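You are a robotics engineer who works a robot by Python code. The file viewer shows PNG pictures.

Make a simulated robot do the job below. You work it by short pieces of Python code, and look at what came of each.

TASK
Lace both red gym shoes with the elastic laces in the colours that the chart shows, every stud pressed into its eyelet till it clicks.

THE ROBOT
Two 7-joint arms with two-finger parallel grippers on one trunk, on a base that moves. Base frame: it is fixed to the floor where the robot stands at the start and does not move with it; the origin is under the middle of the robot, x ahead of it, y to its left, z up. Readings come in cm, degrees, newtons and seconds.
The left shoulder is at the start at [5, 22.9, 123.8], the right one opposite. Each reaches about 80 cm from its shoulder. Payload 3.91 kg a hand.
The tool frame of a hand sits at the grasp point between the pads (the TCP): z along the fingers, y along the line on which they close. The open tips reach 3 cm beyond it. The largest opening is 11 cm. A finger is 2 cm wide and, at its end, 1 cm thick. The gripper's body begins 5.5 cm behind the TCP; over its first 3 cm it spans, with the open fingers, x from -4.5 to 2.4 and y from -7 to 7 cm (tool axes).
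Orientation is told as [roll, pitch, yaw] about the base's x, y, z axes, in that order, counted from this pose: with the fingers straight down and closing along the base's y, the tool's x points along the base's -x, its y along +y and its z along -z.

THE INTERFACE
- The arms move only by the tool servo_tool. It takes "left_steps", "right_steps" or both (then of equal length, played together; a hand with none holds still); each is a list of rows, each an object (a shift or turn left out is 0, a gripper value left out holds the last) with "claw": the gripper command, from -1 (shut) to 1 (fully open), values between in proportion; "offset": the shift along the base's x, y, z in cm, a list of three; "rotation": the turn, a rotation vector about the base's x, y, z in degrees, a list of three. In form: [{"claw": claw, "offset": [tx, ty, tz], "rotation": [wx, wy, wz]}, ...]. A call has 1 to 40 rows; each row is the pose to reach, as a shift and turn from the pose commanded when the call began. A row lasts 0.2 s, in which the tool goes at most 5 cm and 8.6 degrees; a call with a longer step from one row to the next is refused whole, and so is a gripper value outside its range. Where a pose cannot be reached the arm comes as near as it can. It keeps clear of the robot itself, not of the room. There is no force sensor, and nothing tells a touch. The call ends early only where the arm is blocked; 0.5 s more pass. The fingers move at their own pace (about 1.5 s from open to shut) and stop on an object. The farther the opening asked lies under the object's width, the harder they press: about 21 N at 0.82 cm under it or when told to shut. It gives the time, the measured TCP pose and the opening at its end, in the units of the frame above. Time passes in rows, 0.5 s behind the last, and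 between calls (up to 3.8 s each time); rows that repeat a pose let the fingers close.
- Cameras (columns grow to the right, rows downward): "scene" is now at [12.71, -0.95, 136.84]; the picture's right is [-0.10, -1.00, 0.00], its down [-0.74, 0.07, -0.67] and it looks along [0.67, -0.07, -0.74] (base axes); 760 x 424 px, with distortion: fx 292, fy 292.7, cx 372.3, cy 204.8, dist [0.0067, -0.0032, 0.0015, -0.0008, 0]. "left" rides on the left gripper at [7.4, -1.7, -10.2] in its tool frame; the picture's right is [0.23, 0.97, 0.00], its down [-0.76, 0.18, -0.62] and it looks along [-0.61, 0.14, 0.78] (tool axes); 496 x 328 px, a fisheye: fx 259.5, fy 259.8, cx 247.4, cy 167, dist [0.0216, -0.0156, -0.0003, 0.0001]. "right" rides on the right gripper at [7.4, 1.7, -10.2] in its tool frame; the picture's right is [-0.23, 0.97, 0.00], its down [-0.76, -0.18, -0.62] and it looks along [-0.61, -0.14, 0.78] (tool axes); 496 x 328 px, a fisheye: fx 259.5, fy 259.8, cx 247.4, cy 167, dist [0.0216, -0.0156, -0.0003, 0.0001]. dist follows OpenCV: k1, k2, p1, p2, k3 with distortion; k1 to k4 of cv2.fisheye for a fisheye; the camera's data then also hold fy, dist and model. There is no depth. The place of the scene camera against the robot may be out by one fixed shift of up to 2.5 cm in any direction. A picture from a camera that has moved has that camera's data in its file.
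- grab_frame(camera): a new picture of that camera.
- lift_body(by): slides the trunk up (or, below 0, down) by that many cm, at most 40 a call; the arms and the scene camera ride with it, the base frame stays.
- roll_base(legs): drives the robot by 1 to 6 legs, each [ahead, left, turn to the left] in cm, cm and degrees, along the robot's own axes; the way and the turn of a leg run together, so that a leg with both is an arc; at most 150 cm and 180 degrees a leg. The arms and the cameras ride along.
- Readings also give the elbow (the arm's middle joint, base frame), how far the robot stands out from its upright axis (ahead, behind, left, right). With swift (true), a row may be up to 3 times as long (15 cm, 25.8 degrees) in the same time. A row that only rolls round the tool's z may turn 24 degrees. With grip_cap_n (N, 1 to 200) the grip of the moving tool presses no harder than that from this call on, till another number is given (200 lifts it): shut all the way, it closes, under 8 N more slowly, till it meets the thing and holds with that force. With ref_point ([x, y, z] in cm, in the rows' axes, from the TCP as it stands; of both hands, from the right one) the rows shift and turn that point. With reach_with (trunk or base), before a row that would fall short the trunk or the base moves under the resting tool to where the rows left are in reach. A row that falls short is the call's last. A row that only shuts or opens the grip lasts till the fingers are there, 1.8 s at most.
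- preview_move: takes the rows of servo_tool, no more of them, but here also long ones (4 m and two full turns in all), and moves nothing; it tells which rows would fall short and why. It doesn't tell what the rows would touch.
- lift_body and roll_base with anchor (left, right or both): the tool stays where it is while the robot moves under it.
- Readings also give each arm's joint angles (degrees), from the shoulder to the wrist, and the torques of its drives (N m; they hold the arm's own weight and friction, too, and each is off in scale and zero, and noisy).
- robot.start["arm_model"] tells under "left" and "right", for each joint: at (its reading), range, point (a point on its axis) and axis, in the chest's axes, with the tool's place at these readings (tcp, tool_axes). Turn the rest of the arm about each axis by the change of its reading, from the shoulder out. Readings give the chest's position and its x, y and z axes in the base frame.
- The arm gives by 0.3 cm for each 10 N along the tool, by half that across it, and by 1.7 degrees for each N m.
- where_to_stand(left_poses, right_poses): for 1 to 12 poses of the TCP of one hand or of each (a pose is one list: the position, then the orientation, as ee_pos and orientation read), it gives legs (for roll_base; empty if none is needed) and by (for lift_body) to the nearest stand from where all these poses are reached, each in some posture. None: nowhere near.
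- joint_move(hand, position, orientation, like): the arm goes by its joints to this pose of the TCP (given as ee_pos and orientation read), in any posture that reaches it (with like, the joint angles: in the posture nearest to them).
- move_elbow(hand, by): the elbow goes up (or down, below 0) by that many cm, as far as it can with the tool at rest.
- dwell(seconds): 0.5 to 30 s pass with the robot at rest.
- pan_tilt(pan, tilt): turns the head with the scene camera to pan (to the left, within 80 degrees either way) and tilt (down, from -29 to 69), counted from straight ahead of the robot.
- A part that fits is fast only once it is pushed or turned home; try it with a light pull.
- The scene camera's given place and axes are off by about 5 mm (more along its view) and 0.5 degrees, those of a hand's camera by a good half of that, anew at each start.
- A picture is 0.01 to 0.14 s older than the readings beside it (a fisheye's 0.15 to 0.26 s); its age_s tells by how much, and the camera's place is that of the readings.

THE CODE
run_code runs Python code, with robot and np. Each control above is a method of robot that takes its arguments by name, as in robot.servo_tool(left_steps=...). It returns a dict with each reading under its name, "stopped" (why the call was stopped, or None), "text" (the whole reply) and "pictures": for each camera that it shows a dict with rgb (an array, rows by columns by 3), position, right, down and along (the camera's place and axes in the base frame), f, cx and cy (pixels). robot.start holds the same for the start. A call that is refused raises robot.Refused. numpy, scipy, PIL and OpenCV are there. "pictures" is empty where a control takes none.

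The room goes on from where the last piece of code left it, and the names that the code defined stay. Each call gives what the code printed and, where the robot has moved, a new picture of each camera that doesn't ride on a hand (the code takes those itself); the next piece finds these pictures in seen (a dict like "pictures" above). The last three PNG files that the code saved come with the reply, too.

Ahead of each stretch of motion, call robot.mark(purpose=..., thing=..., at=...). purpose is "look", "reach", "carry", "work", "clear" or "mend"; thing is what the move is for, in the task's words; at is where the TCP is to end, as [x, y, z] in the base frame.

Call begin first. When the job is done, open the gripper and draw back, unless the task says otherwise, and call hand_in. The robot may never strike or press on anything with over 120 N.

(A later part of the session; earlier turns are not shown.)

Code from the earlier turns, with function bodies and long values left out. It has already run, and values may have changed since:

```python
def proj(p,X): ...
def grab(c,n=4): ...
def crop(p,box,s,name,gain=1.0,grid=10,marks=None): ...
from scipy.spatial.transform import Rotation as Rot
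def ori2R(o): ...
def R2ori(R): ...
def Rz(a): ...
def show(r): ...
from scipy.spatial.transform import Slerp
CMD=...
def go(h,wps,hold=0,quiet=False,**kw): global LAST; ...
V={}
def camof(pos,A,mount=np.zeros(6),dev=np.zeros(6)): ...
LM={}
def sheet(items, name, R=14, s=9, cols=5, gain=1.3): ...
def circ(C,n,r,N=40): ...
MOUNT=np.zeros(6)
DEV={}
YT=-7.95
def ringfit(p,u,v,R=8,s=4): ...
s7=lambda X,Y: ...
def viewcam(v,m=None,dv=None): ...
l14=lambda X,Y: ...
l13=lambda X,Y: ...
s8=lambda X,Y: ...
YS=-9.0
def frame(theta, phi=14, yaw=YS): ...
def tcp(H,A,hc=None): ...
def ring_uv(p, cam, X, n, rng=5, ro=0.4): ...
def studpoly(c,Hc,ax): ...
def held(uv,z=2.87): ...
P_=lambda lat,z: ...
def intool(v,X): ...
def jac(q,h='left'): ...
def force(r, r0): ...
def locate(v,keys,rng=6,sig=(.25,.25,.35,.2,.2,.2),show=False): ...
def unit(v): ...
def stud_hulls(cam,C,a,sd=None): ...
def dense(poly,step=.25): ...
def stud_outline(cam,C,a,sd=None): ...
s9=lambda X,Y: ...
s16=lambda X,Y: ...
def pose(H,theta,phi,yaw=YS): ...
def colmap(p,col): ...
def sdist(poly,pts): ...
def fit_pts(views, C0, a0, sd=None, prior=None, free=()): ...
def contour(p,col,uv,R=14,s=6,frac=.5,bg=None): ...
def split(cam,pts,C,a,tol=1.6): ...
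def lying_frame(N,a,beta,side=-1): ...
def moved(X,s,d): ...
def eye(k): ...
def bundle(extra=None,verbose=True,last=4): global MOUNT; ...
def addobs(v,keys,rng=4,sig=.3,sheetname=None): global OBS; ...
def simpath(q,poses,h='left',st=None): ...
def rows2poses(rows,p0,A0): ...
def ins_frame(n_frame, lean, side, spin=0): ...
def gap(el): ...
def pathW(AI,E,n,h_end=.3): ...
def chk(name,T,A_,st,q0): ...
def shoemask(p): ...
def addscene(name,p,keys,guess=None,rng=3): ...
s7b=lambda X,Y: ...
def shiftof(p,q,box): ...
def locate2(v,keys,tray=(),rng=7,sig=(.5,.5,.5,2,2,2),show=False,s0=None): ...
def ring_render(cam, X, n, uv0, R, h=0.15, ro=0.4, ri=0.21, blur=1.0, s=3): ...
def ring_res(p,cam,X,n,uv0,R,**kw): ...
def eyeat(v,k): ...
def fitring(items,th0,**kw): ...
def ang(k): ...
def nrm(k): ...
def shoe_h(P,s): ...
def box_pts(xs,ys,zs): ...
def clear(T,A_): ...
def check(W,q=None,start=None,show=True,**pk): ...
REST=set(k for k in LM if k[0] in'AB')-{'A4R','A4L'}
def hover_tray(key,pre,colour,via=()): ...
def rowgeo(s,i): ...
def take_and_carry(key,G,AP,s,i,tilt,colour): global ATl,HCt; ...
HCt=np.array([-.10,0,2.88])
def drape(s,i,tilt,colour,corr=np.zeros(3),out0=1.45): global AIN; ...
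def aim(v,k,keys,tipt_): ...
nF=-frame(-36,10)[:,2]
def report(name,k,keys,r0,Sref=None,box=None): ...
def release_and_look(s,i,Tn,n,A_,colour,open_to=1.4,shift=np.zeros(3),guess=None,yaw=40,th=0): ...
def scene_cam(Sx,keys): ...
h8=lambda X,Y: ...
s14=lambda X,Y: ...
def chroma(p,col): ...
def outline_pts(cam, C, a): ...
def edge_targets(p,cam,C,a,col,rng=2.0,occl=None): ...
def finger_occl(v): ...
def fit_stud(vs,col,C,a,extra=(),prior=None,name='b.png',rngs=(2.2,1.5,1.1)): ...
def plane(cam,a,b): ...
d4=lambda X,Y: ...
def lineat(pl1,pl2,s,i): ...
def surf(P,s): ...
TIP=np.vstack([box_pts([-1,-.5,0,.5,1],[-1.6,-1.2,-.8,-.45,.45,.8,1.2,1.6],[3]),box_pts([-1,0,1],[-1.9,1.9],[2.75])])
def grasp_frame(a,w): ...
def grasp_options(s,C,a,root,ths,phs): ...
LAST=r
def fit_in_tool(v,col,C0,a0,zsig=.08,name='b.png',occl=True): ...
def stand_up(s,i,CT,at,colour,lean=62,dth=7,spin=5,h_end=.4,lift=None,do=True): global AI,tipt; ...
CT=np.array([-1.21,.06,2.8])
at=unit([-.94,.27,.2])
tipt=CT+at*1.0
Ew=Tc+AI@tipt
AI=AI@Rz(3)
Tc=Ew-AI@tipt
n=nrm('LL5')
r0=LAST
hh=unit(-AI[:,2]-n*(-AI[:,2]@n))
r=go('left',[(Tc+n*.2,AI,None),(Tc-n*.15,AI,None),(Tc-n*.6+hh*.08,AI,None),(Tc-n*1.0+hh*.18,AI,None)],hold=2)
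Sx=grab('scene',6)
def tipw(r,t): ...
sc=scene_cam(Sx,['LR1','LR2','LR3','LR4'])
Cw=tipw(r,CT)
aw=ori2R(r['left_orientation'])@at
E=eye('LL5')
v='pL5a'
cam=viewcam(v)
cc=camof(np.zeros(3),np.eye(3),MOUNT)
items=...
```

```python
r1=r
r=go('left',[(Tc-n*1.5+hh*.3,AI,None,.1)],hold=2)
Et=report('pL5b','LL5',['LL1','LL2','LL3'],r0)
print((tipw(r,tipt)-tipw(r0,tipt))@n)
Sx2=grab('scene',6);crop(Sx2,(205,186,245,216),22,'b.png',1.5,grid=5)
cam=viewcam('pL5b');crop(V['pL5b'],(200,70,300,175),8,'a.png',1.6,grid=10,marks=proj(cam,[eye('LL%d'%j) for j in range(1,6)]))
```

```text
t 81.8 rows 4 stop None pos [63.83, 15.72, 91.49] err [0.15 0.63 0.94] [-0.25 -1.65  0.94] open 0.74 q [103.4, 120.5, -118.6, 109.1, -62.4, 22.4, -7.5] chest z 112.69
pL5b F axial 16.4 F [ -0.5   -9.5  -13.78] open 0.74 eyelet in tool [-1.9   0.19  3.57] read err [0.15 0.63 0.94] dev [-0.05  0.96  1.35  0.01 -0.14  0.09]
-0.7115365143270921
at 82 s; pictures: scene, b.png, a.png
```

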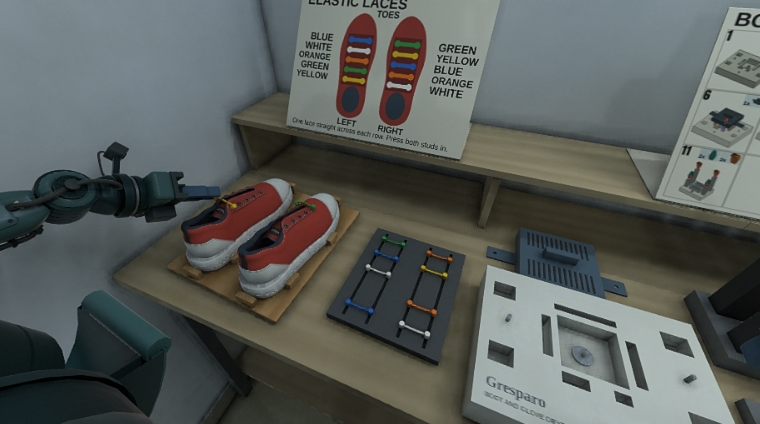

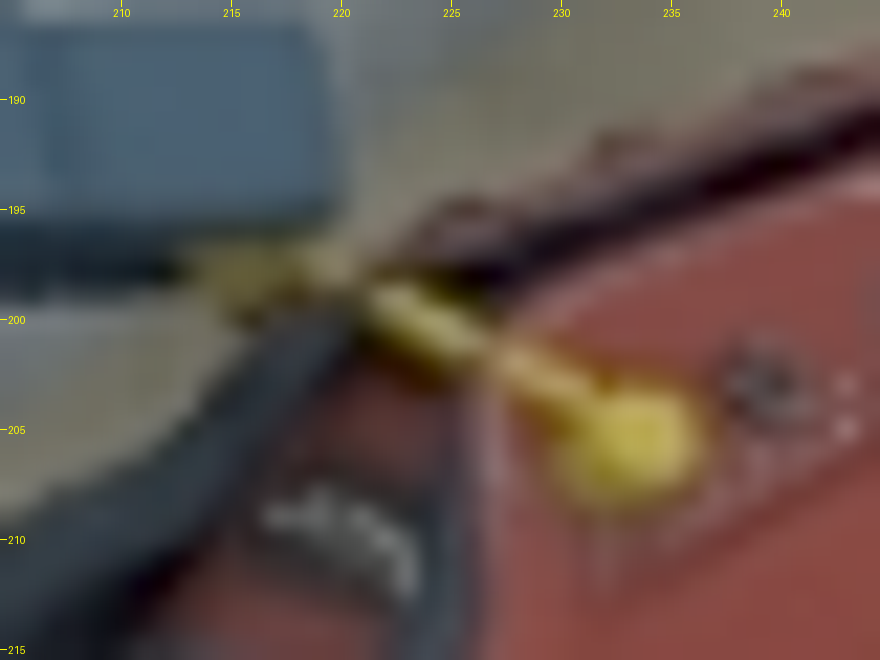

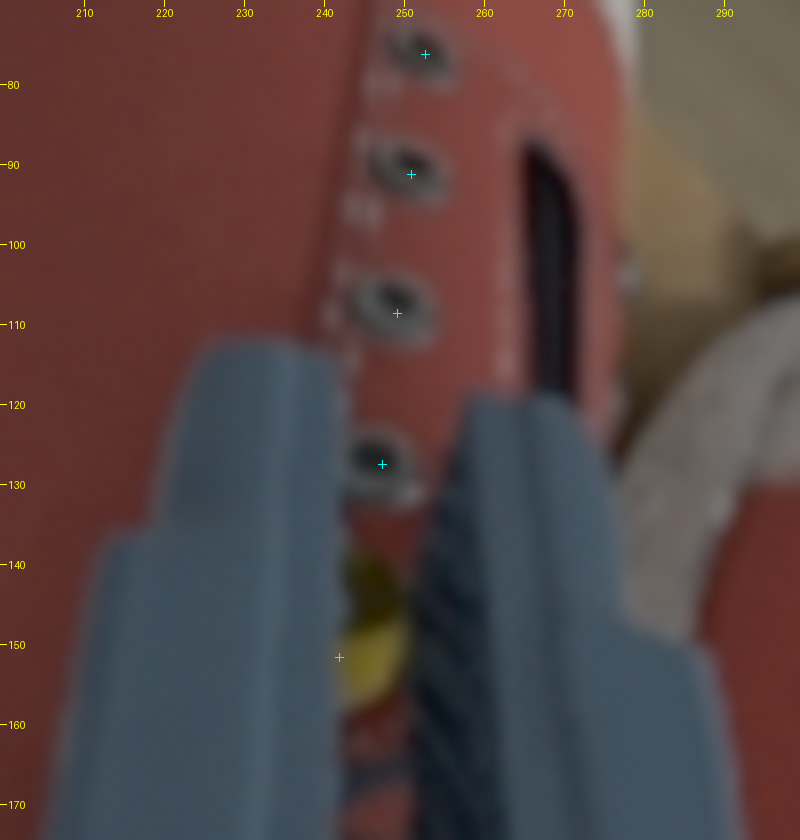

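```python
v='pL5b'
locate2(v,['LL1','LL2','LL3','LL4'],rng=4,sig=(.15,.15,.15,.6,.6,.6),s0=np.r_[np.array(r['left_ee_pos'])-CMD['left'][0],0,0,0],show=True)
cam=viewcam(v);E=eye('LL5');print(intool(v,E))
sc=dict(viewcam('S9'));sc['cx']+=.3;sc['cy']+=.7
items=[(Sx2,'seated',proj(sc,E)[0],stud_outline(sc,E+n*.47,-n)+stud_outline(sc,eye('LR5')+nrm('LR5')*.47,-nrm('LR5'))),(Sx2,'raw',proj(sc,E)[0],[]),(Sx2,'LR5',proj(sc,eye('LR5'))[0],stud_outline(sc,eye('LR5')+nrm('LR5')*.47,-nrm('LR5'))+[proj(sc,circ(eye(k),nrm(k),.37,30)) for k in['LR4','LR3']])]
items+=[(V[v],'hand seated',proj(cc,CT)[0],stud_outline(cam,E+n*.47,-n)),(V[v],'raw',proj(cc,CT)[0],[]),(V[v],'LL4',proj(cam,eye('LL4'))[0]-[0,8],[proj(cam,circ(eye(k),nrm(k),.37,30)) for k in['LL4','LL3']])]
sheet(items,'a.png',R=18,s=12,cols=3,gain=1.6)
```

```text
pL5b [ 0.37  0.19  0.5   0.03 -1.4   1.66] res 1.9
[-1.33  0.    2.51]
at 82 s; pictures: a.png
```

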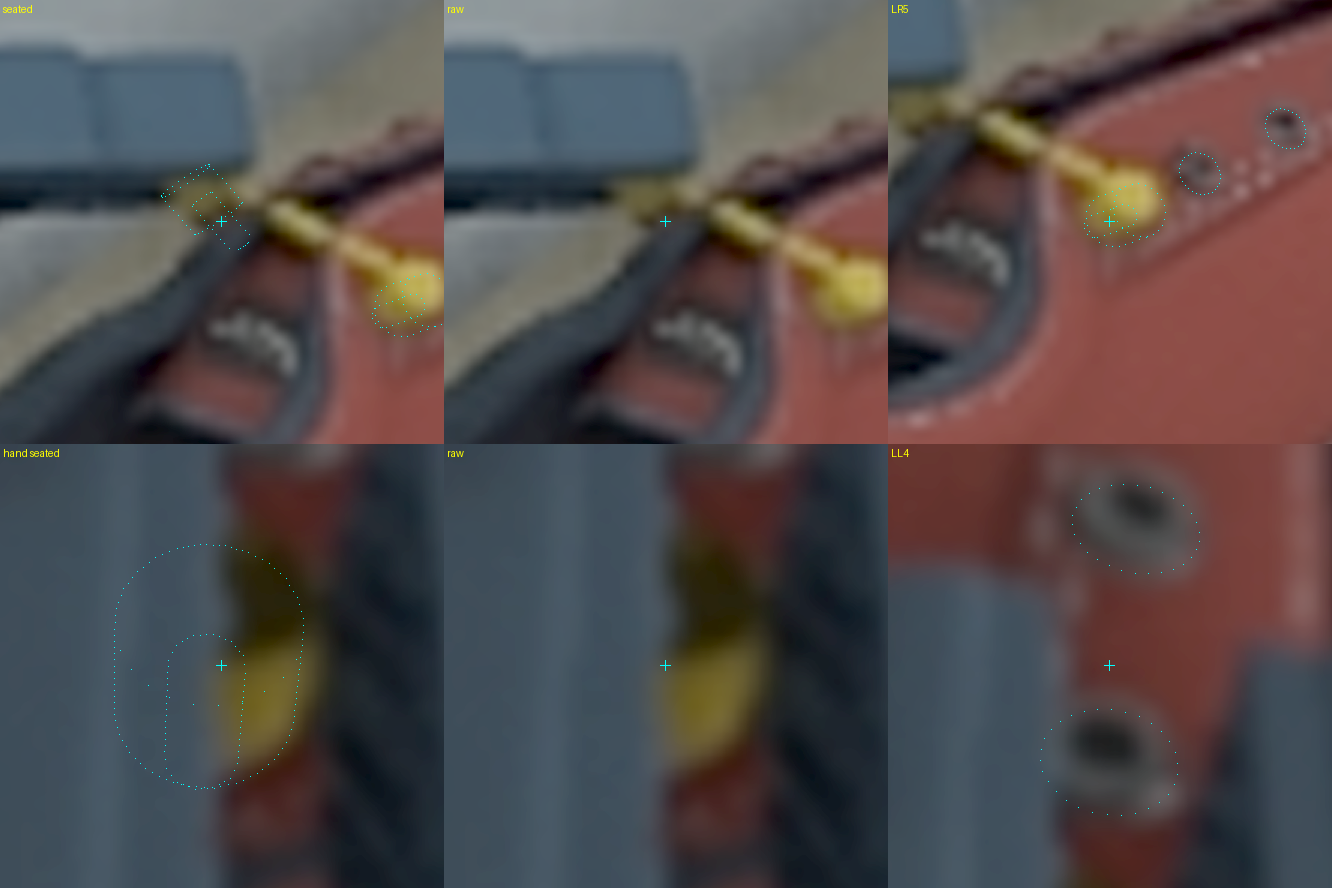

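```python
Tn=tipw(r,CT)-AI@CT-(np.array(r0['left_ee_pos'])-V['iL5b']['cmd'][0])+n*.05
print(Tn-CMD['left'][0])
robot.mark(purpose='work',thing='yellow lace, light pull',at=(Tn+n*.25).tolist())
r=go('left',[(Tn,AI,None,.3),(Tn+n*.27,AI,None)],hold=2)
Et=report('pL5c','LL5',['LL1','LL2','LL3'],r0)
print((tipw(r,tipt)-tipw(r0,tipt))@n)
Sx2=grab('scene',6);crop(Sx2,(205,186,245,216),22,'b.png',1.5,grid=5)
cam=viewcam('pL5c');crop(V['pL5c'],(200,70,300,175),8,'a.png',1.6,grid=10,marks=proj(cam,[eye('LL%d'%j) for j in range(1,6)]))
```

```text
[0.22 0.68 0.89]
t 82.8 rows 4 stop None pos [63.93, 15.87, 91.51] err [-0.01 -0.07 -0.13] [-0.44  0.09 -0.25] open 0.77 q [102.9, 119.7, -117.1, 107.9, -61.7, 25.4, -7.4] chest z 112.68
pL5c F axial -3.7 F [2.99 1.18 3.25] open 0.77 eyelet in tool [-1.66  0.13  3.22] read err [-0.01 -0.07 -0.13] dev [-0.16 -0.16 -0.04 -0.01 -0.01 -0.03]
-0.6442667428118242
at 83 s; pictures: scene, b.png, a.png
```

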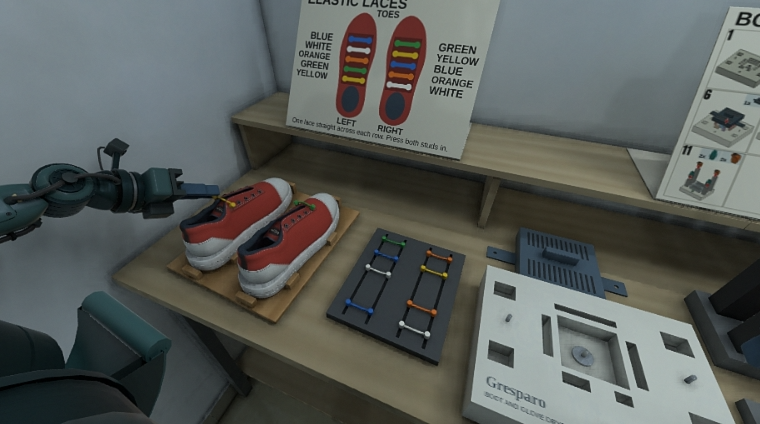

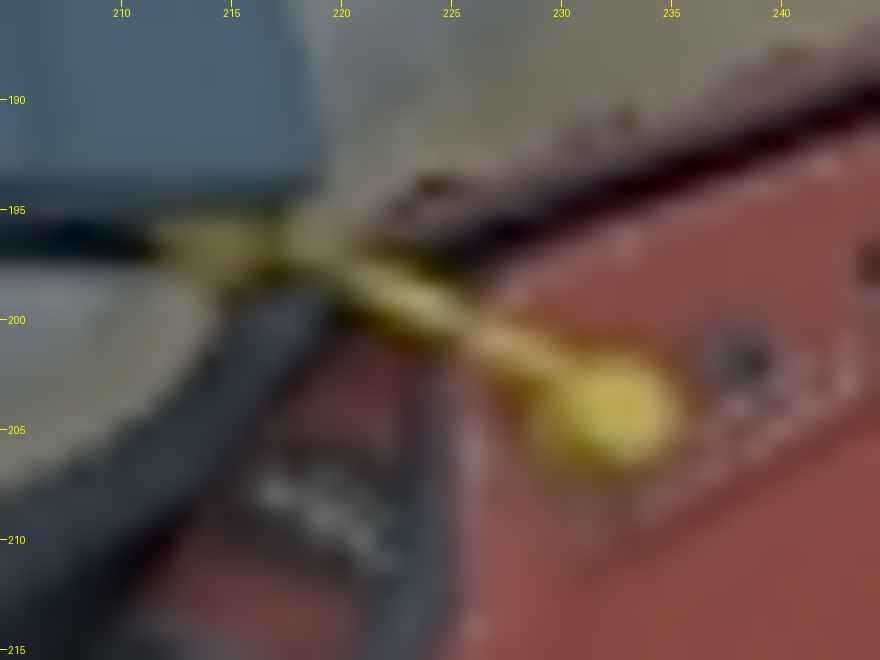

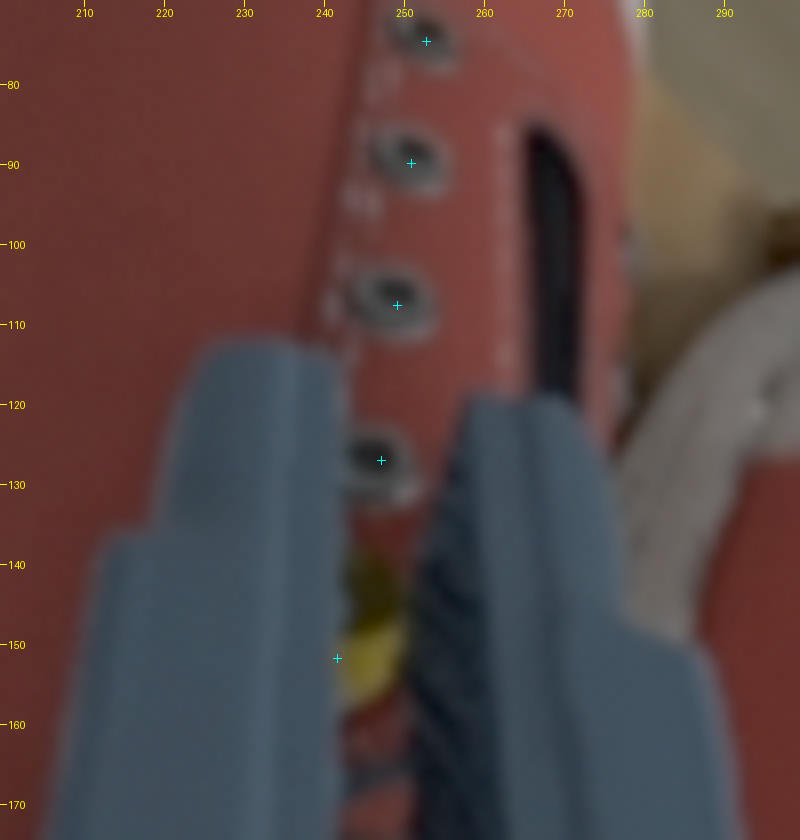

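```python
print(R2ori(AI),LAST['left_elbow'],LM['A1R'],LM['A1L'],sorted(REST),YS)
def leave(Tn,A_,n,open_to):
    return [(Tn,A_,open_to),(Tn+n*2.0,A_,open_to,.5)]
A_=frame(10,0,YT);G=LM['A1R']-[0,0,.52]-A_@[0,0,3]
sl=Slerp([0,1],Rot.from_matrix([AI,A_]))
print(np.degrees(Rot.from_matrix(A_@AI.T).magnitude()))
for t,p in [(.45,[66,6,97.5]),(.5,[66,3,97]),(.4,[65,8,97])]:
    via=[(np.array(p),sl(t).as_matrix(),2.4)]
    check(leave(Tn,AI,n,1.5)+via+[(G+[0,0,7],A_,2.4),(G+[0,0,2.2],A_,2.2,.7)])
```

```text
[  45.39   41.43 -144.11] [19.63, 20.95, 108.62] [ 72.17 -23.61  80.3 ] [ 72.73 -19.27  80.3 ] ['A1L', 'A1R', 'A2L', 'A2R', 'A3L', 'A3R', 'A5L', 'A5R', 'B1L', 'B1R', 'B2L', 'B2R', 'B4L', 'B4R', 'B5L', 'B5R'] -9.0
119.71114406450829
21 {'wall': 1.6, 'shoe': 1.2, 'shelf': 8.9, 'box': 9.0, 'elbow': 4.6, 'ikerr': 0.0} [  92.   38. -110.   85.  -79.   64.  -43.]
20 {'wall': 1.6, 'shoe': 1.2, 'shelf': 8.9, 'box': 9.0, 'elbow': 4.6, 'ikerr': 0.0} [  92.   38. -110.   85.  -79.   64.  -43.]
21 {'wall': 1.6, 'shoe': 1.2, 'shelf': 8.9, 'box': 9.0, 'elbow': 4.6, 'ikerr': 0.0} [  92.   38. -111.   85.  -79.   64.  -43.]
at 83 s; pictures: none, as the robot has not moved
```

```python
robot.mark(purpose='clear',thing='yellow lace',at=(Tn+n*2).tolist())
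go('left',[(Tn,AI,None),(Tn,AI,1.5)],quiet=True)
via=[(Tn+n*1.8,AI,1.5,.5),(np.array([66,4,97.]),sl(.48).as_matrix(),2.4)]
G,AP=hover_tray('A1R',10,'green',via=via)
print(G)
Sx=grab('scene',6);crop(Sx,(195,170,275,230),12,'c.png',1.2,grid=10)
```

```text
20 {'wall': 1.7, 'shoe': 3.2, 'shelf': 8.9, 'box': 9.0, 'elbow': 4.6, 'ikerr': 0.0} [  92.   38. -110.   85.  -79.   64.  -43.]
t 88.7 rows 22 stop None pos [72.44, -22.99, 85.08] err [0.19 0.11 0.15] [-0.21 -0.07 -0.13] open 2.18 q [91.9, 38.1, -109.2, 84.3, -79.3, 64.6, -43.7] chest z 112.77
elbow [55.74, 3.58, 112.8]
hA1R [ 0.17  0.06  0.17 -0.3  -0.11 -0.36] res 2.8
['A1R', 'A3R', 'B1L', 'B2L', 'B4L', 'B4R', 'B5L'] stud in tool [-0.26  0.17  4.83] wanted [0.09 0.   2.49]
[ 72.07 -23.14  82.56]
at 89 s; pictures: scene, a.png, c.png
```

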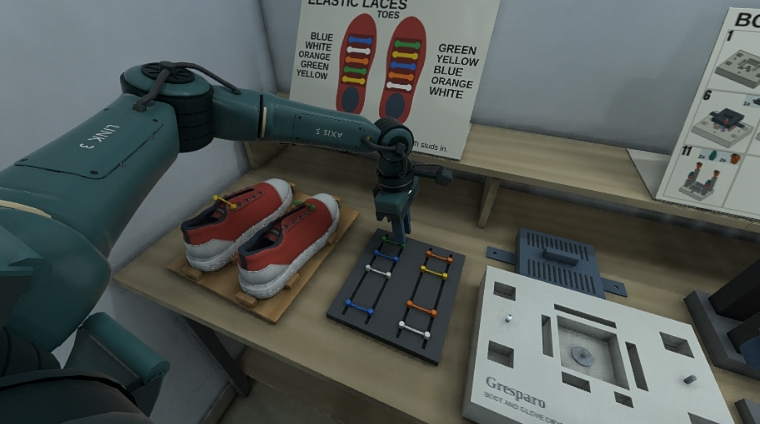

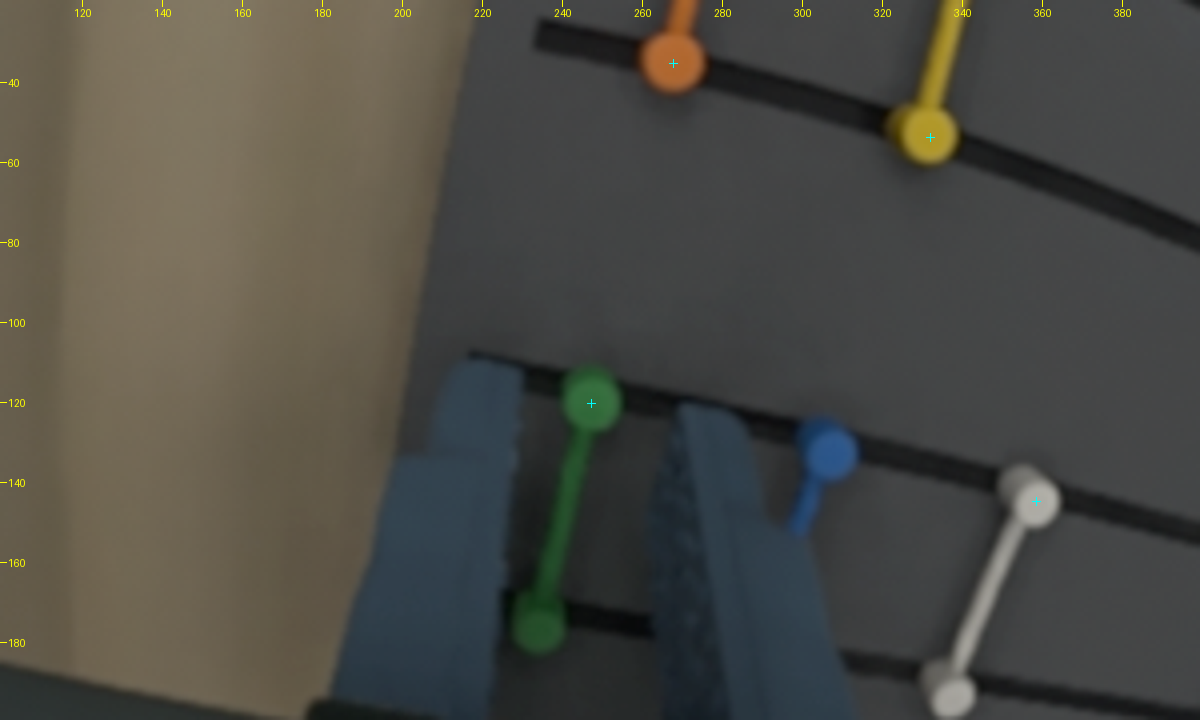

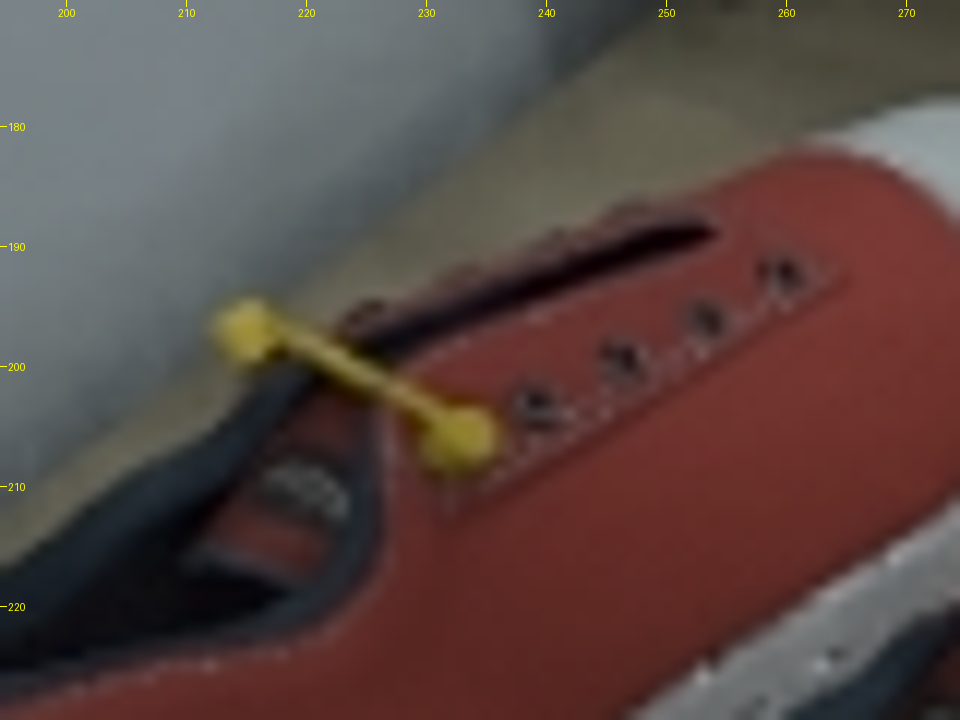

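```python
v=take_and_carry('A1R',G,AP,'L',4,42,'green')
cam=viewcam(v)
crop(V[v],(140,30,380,230),5,'a.png',1.4,grid=20,marks=list(proj(cam,[eye('L'+c_+'%d'%j) for j in range(1,6) for c_ in'LR']))+list(proj(cc,[HCt-ATl*.4])))
Sx=grab('scene',6);crop(Sx,(195,150,285,230),11,'c.png',1.2,grid=10);print(HCt,ATl)
```

```text
t 90.2 rows 4 stop None pos [72.32, -23.06, 82.76] err [0.25 0.08 0.2 ] [-0.21 -0.07 -0.13] open 0.76 q [89.2, 37.1, -109.8, 83.0, -80.7, 62.3, -43.8] chest z 112.76
16 {'wall': 14.8, 'shoe': 9.4, 'shelf': 9.1, 'box': 9.0, 'elbow': 6.1, 'ikerr': 0.0} [ 117.   80. -119.  105. -111.   98.  -92.]
t 93.9 rows 18 stop None pos [67.06, 12.06, 96.67] err [0.12 0.14 0.11] [-0.05  0.28  0.32] open 0.76 q [117.7, 79.1, -119.3, 104.7, -110.5, 99.0, -91.9] chest z 112.36
elbow [39.91, 19.26, 114.74]
[0.02 0.   2.88] [-0.17  0.    0.98]
at 94 s; pictures: scene, a.png, c.png
```

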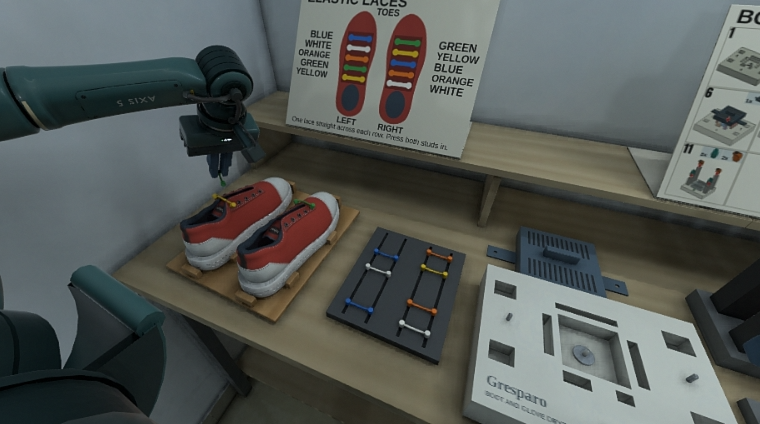

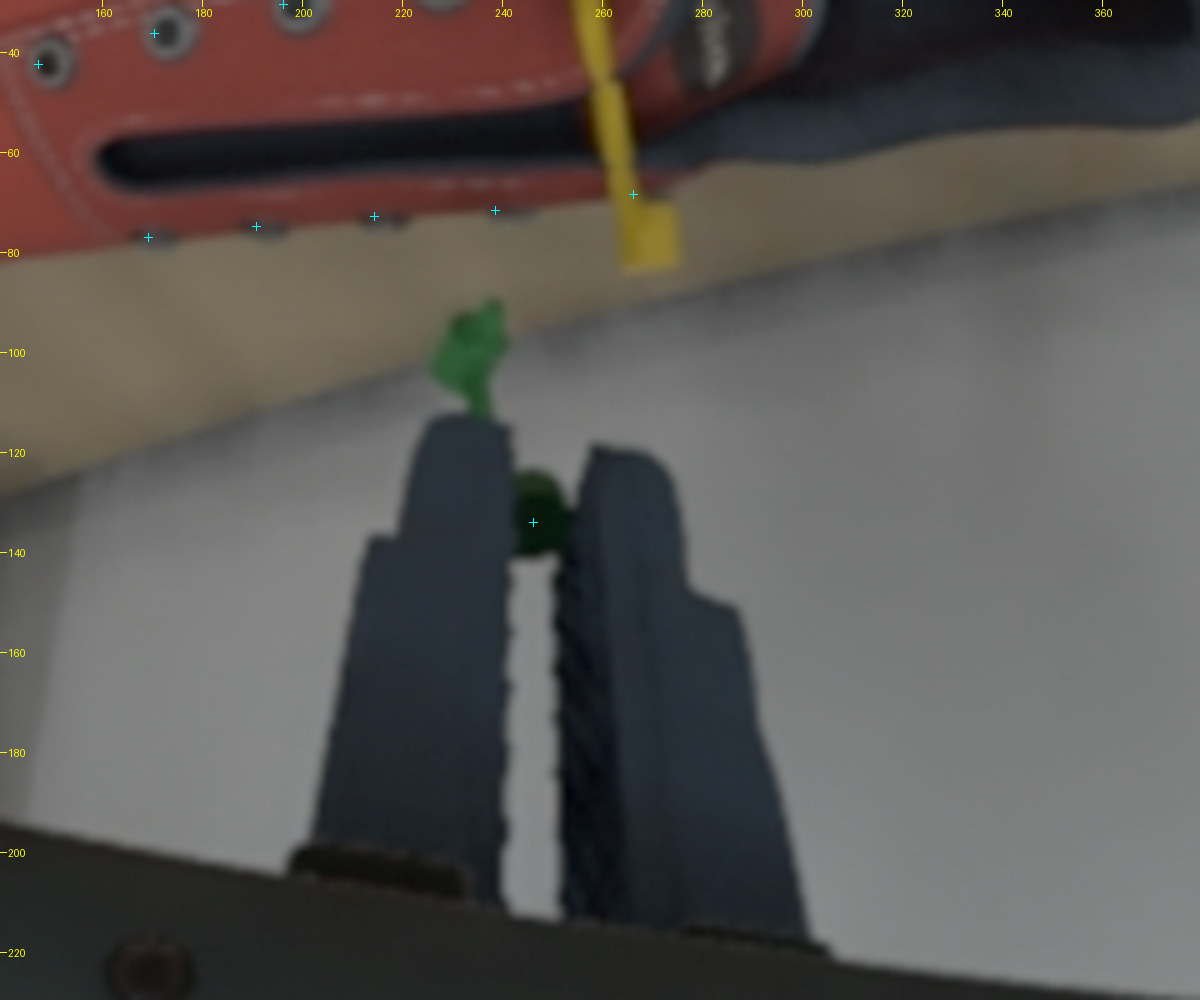

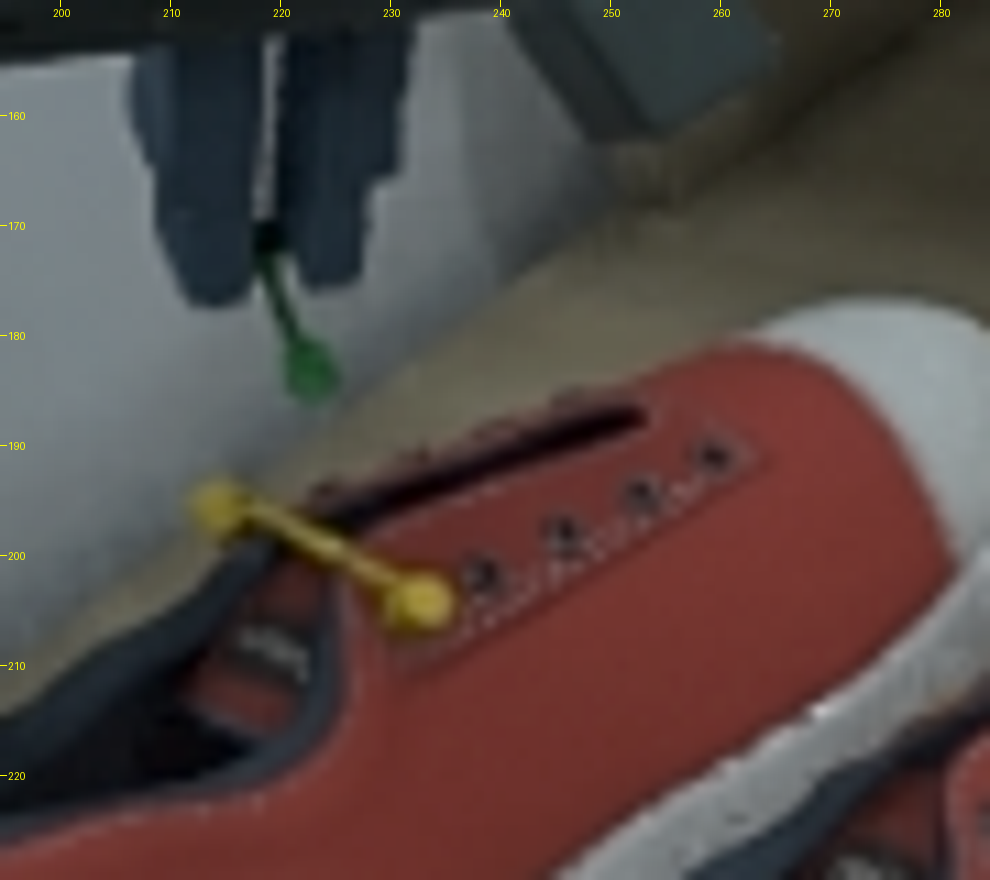

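```python
d=locate2(v,['LR1','LR2','LR3'],rng=6,sig=(.2,.2,.2,.2,.2,.3),show=True,s0=np.r_[.12,.14,.11,0,0,0])
print([round(float(np.linalg.norm(eye('LR%d'%j)-eye('LR%d'%(j+1)))),2) for j in range(1,5)],[round(float(np.linalg.norm(eye('LL%d'%j)-eye('LL%d'%(j+1)))),2) for j in range(1,5)])
v=drape('L',4,42,'green',corr=np.array([-.05,0,0]))
cam=viewcam(v)
crop(V[v],(120,40,360,220),5,'a.png',1.5,grid=20,marks=list(proj(cam,[eye('L'+c_+'%d'%j) for j in range(1,6) for c_ in'R']))+list(proj(cc,[HCt-ATl*.4])))
Sx=grab('scene',6);crop(Sx,(195,160,285,230),11,'c.png',1.2,grid=10)
Tc=aim(v,'LR4',['LR1','LR2','LR3'],HCt+ATl)
```

```text
dL4 [ 0.19 -0.11 -0.05 -0.   -0.06  0.18] res 0.7
[1.93, 1.93, 1.94, 1.93] [1.95, 1.97, 1.88, 1.97]
12 {'wall': 14.9, 'shoe': 5.2, 'shelf': 16.1, 'box': 9.0, 'elbow': 6.1, 'ikerr': 0.0} [ 105.   62. -124.  102. -112.  104.  -52.]
t 97.3 rows 14 stop None pos [66.71, 7.08, 90.88] err [0.   0.2  0.07] [-0.09 -0.02  0.06] open 0.76 q [105.8, 61.6, -124.8, 102.2, -111.5, 103.8, -52.4] chest z 112.49
eL4 [ 0.13 -0.11  0.08 -0.   -0.03 -0.  ] res 1.1
LR4 eyelet in tool [-0.27  0.08  4.44] tip above 0.59 sideways [0.03 0.08 0.01]
at 98 s; pictures: scene, a.png, c.png
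```

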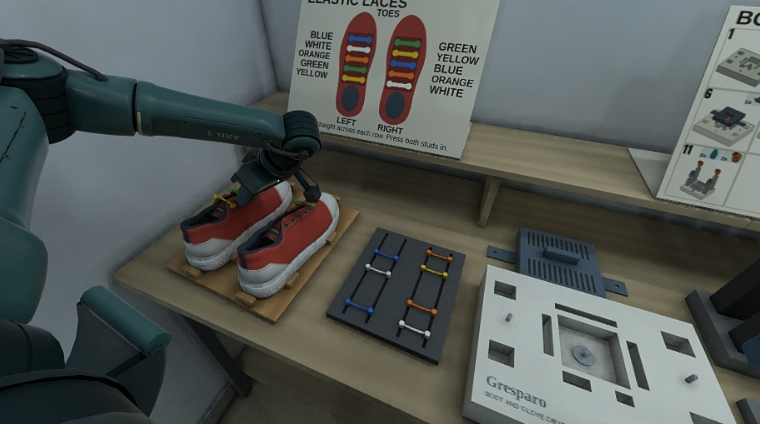

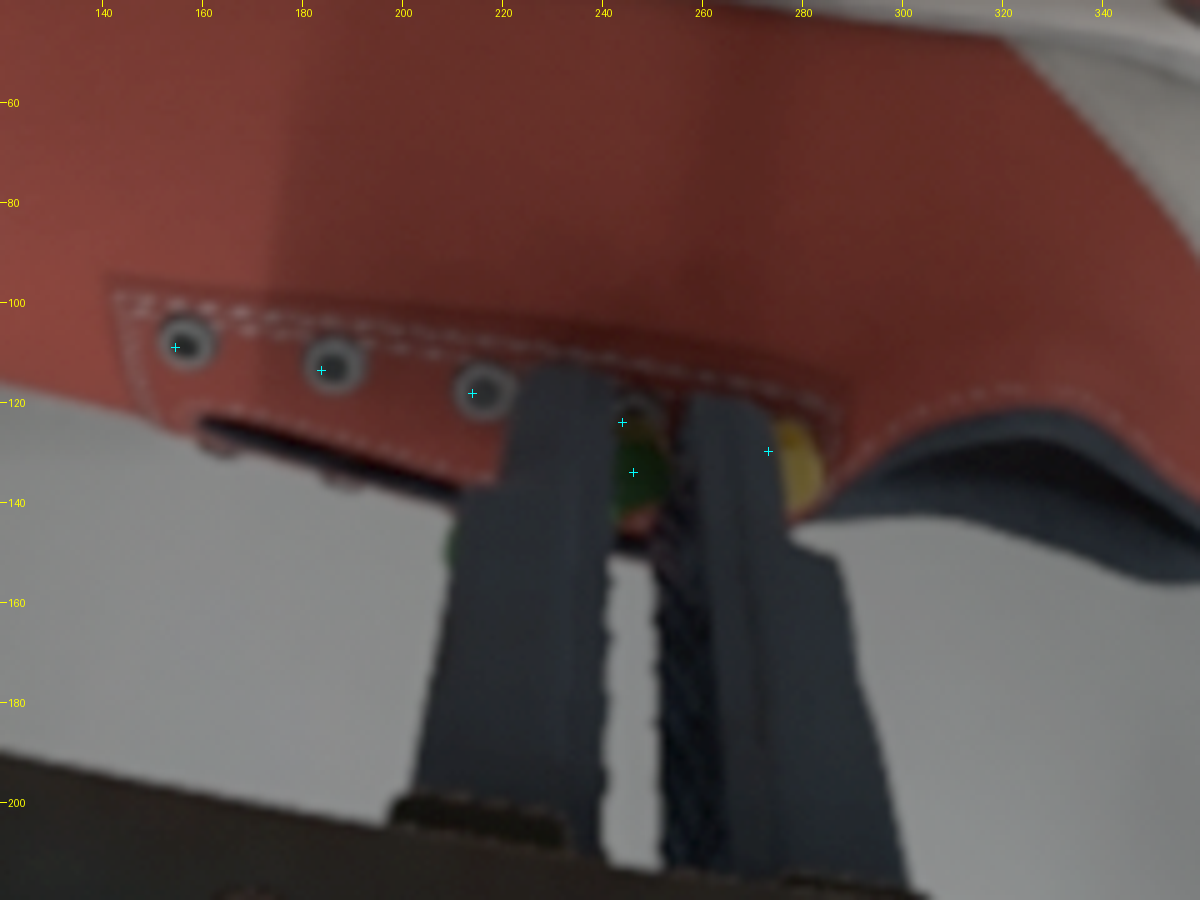

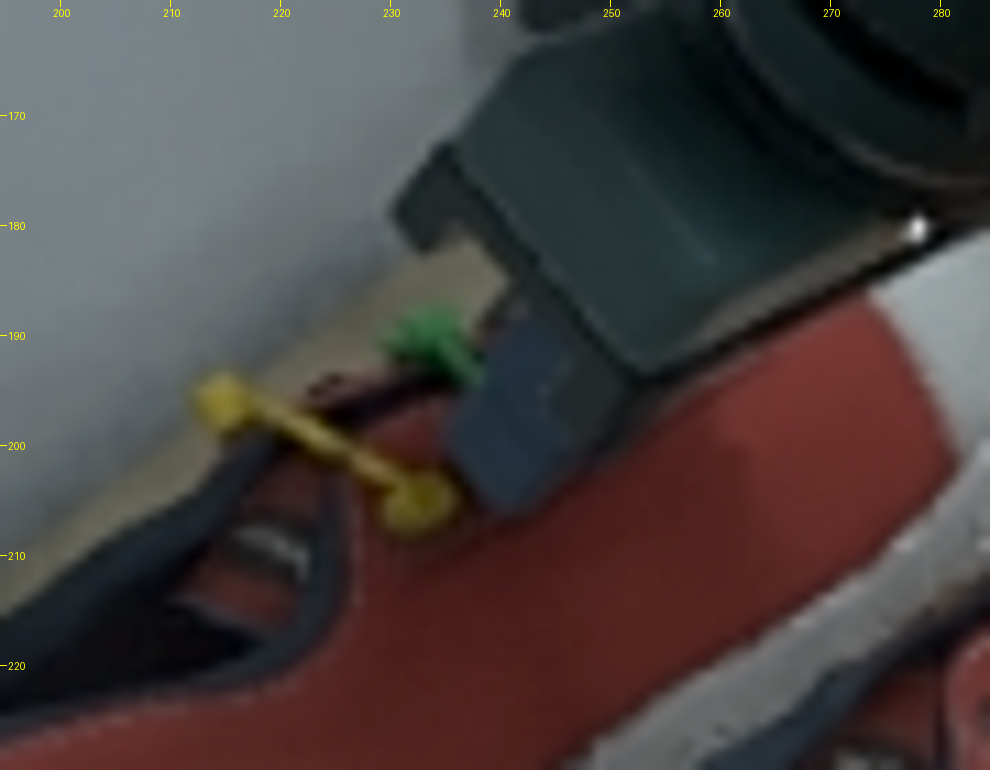

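```python
def press1(s,i,Tc,colour,keys,depth=1.3):
    global n,r0,nF
    med,out,sg,rid=rowgeo(s,i);n=nrm(med);th,ph=ang(med);r0=LAST
    nF=-frame(-sg*min(abs(th),45),ph*.85)[:,2]
    robot.mark(purpose='work',thing=colour+' lace, first stud',at=(Tc-nF*depth).tolist())
    r=go('left',[(Tc+n*.25,AIN,None),(Tc-n*.1,AIN,None),(Tc-n*.1-nF*(depth-.1)*.55,AIN,None),(Tc-n*.1-nF*(depth-.1),AIN,None)],hold=2)
    v='p'+med;Et=report(v,med,keys,r0)
    cam=viewcam(v);crop(V[v],(140,80,320,180),6,'a.png',1.5,grid=20,marks=list(proj(cam,[eye(med[:2]+'%d'%j) for j in range(1,6)]))+list(proj(cc,[HCt-ATl*.4])))
    return r,Et
print(ang('LR4'),ang('LR5'))
r,Et=press1('L',4,Tc,'green',['LR1','LR2','LR3'])
Sx=grab('scene',6);crop(Sx,(195,160,285,230),11,'c.png',1.2,grid=10)
```

```text
(-57, 12) (-59, 12)
t 99.6 rows 6 stop None pos [66.53, 7.86, 90.3] err [-0.09 -0.45  0.7 ] [-0.09 -0.02  0.16] open 0.76 q [105.1, 62.5, -125.2, 101.4, -112.6, 102.6, -53.2] chest z 112.5
pLR4 F axial 11.8 F [ 3.91  8.   -9.35] open 0.76 eyelet in tool [-0.17 -0.    3.51] read err [-0.09 -0.45  0.7 ] dev [ 0.12 -0.83  0.7  -0.    0.01 -0.01]
at 100 s; pictures: scene, a.png, c.png
```

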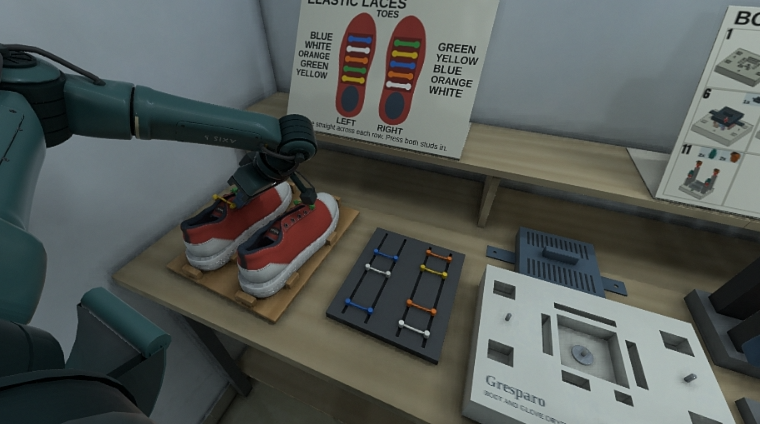

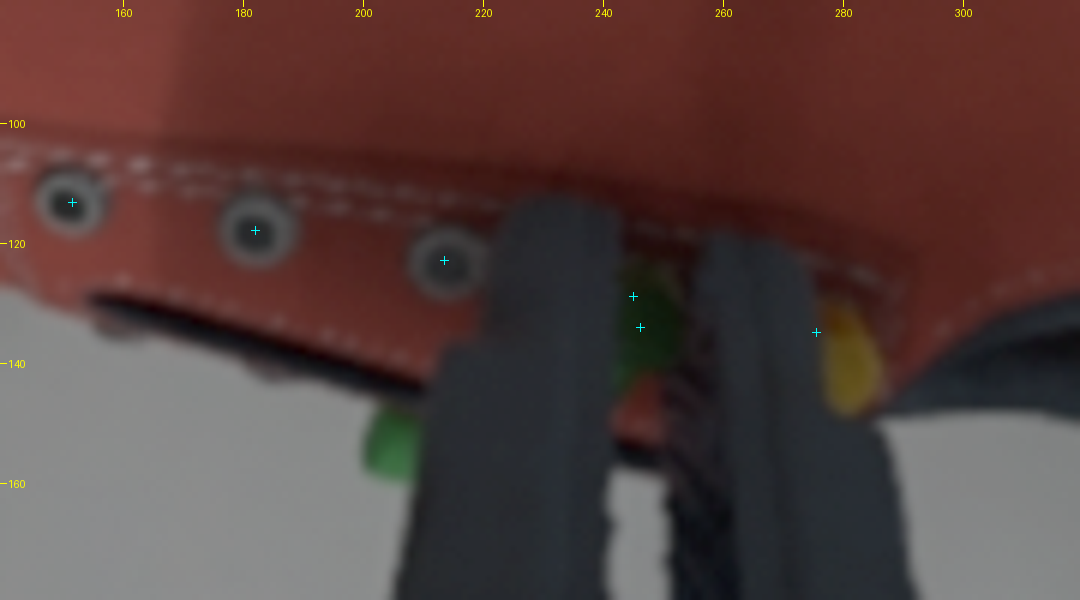

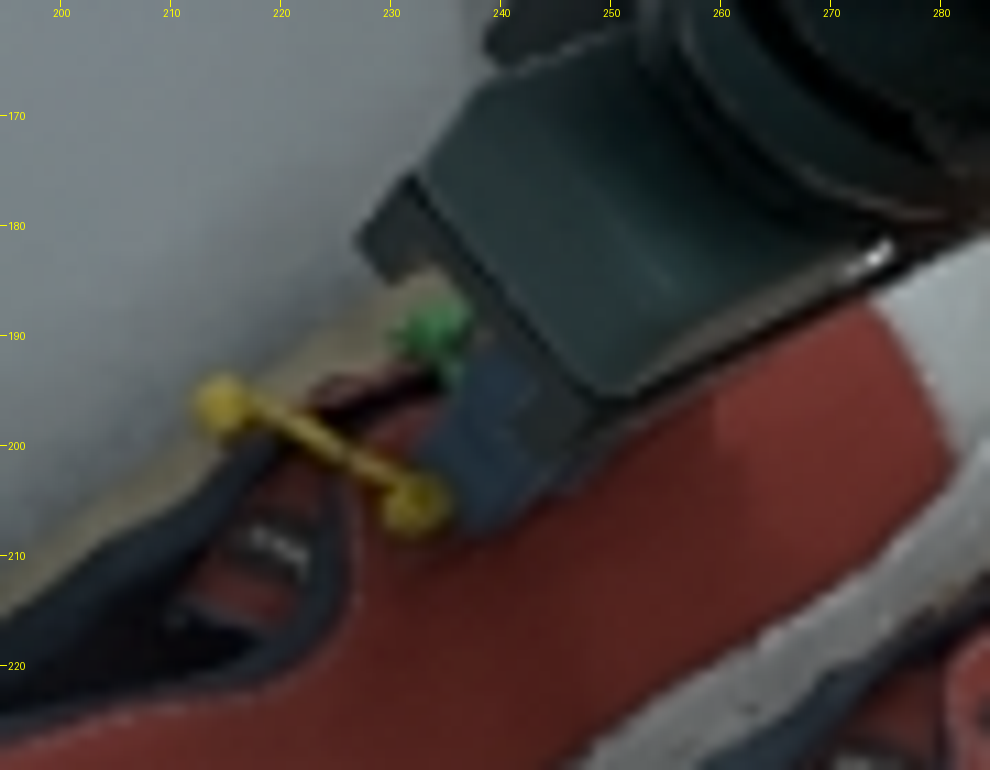

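```python
r=go('left',[(CMD['left'][0]-n*.4,AIN,None,.1)],hold=2)
v='pLR4b';Et=report(v,'LR4',['LR1','LR2','LR3'],r0)
cam=viewcam(v);crop(V[v],(140,80,320,180),6,'a.png',1.5,grid=20,marks=list(proj(cam,[eye('LR%d'%j) for j in range(1,6)]))+list(proj(cc,[HCt-ATl*.4])))
```

```text
t 100.3 rows 3 stop None pos [66.67, 7.86, 90.22] err [ 0.04 -0.79  0.84] [-0.43 -0.06  0.03] open 0.76 q [105.1, 62.8, -125.2, 101.3, -112.7, 102.3, -53.6] chest z 112.55
pLR4b F axial 19.2 F [  5.21  14.5  -12.83] open 0.76 eyelet in tool [-0.16  0.01  3.41] read err [ 0.04 -0.79  0.84] dev [ 0.12 -1.09  0.85 -0.01 -0.08  0.02]
at 100 s; pictures: scene, a.png
```

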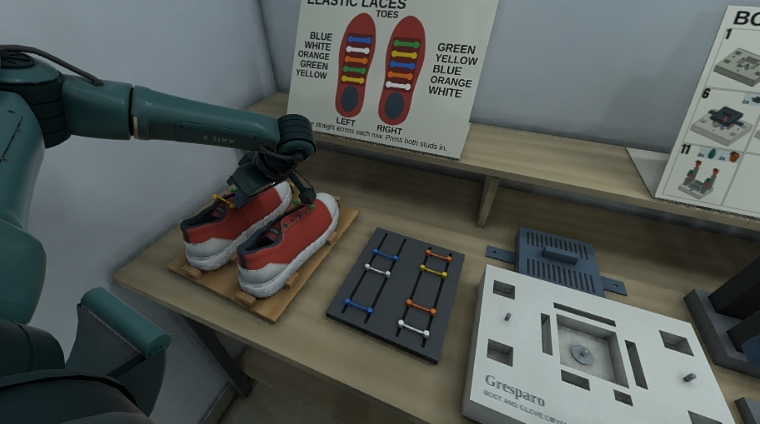

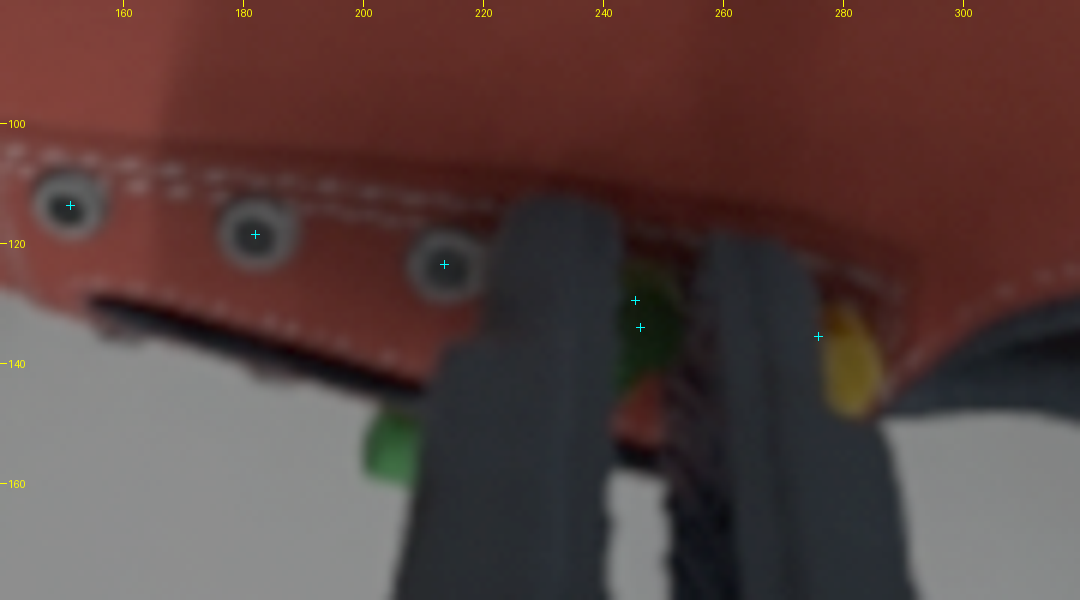

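```python
def pull1(s,i,colour,keys,v0,amt=.27):
    global Tn
    med,out,sg,rid=rowgeo(s,i);n=nrm(med)
    e0=np.array(r0['left_ee_pos'])-V[v0]['cmd'][0]
    Tn=np.array(LAST['left_ee_pos'])-e0
    robot.mark(purpose='work',thing=colour+' lace, light pull',at=(Tn+n*amt).tolist())
    r=go('left',[(Tn,AIN,None,.3),(Tn+n*amt,AIN,None)],hold=2)
    v='u'+med;Et=report(v,med,keys,r0)
    cam=viewcam(v);crop(V[v],(140,80,320,180),6,'a.png',1.5,grid=20,marks=list(proj(cam,[eye(med[:2]+'%d'%j) for j in range(1,6)]))+list(proj(cc,[HCt-ATl*.4])))
    return r,Et
r,Et=pull1('L',4,'green',['LR1','LR2','LR3'],'eL4')
Sx=grab('scene',6);crop(Sx,(195,160,285,230),11,'c.png',1.2,grid=10)
```

```text
t 101.4 rows 5 stop None pos [66.62, 7.69, 90.36] err [-0.04  0.26  0.07] [-0.4   0.01 -0.  ] open 0.76 q [105.1, 62.3, -124.8, 101.9, -112.4, 103.0, -52.8] chest z 112.49
uLR4 F axial -3.0 F [ 0.25 -1.2   3.73] open 0.76 eyelet in tool [-0.19 -0.01  3.49] read err [-0.04  0.26  0.07] dev [ 0.07  0.06 -0.02  0.   -0.01  0.02]
at 102 s; pictures: scene, a.png, c.png
```

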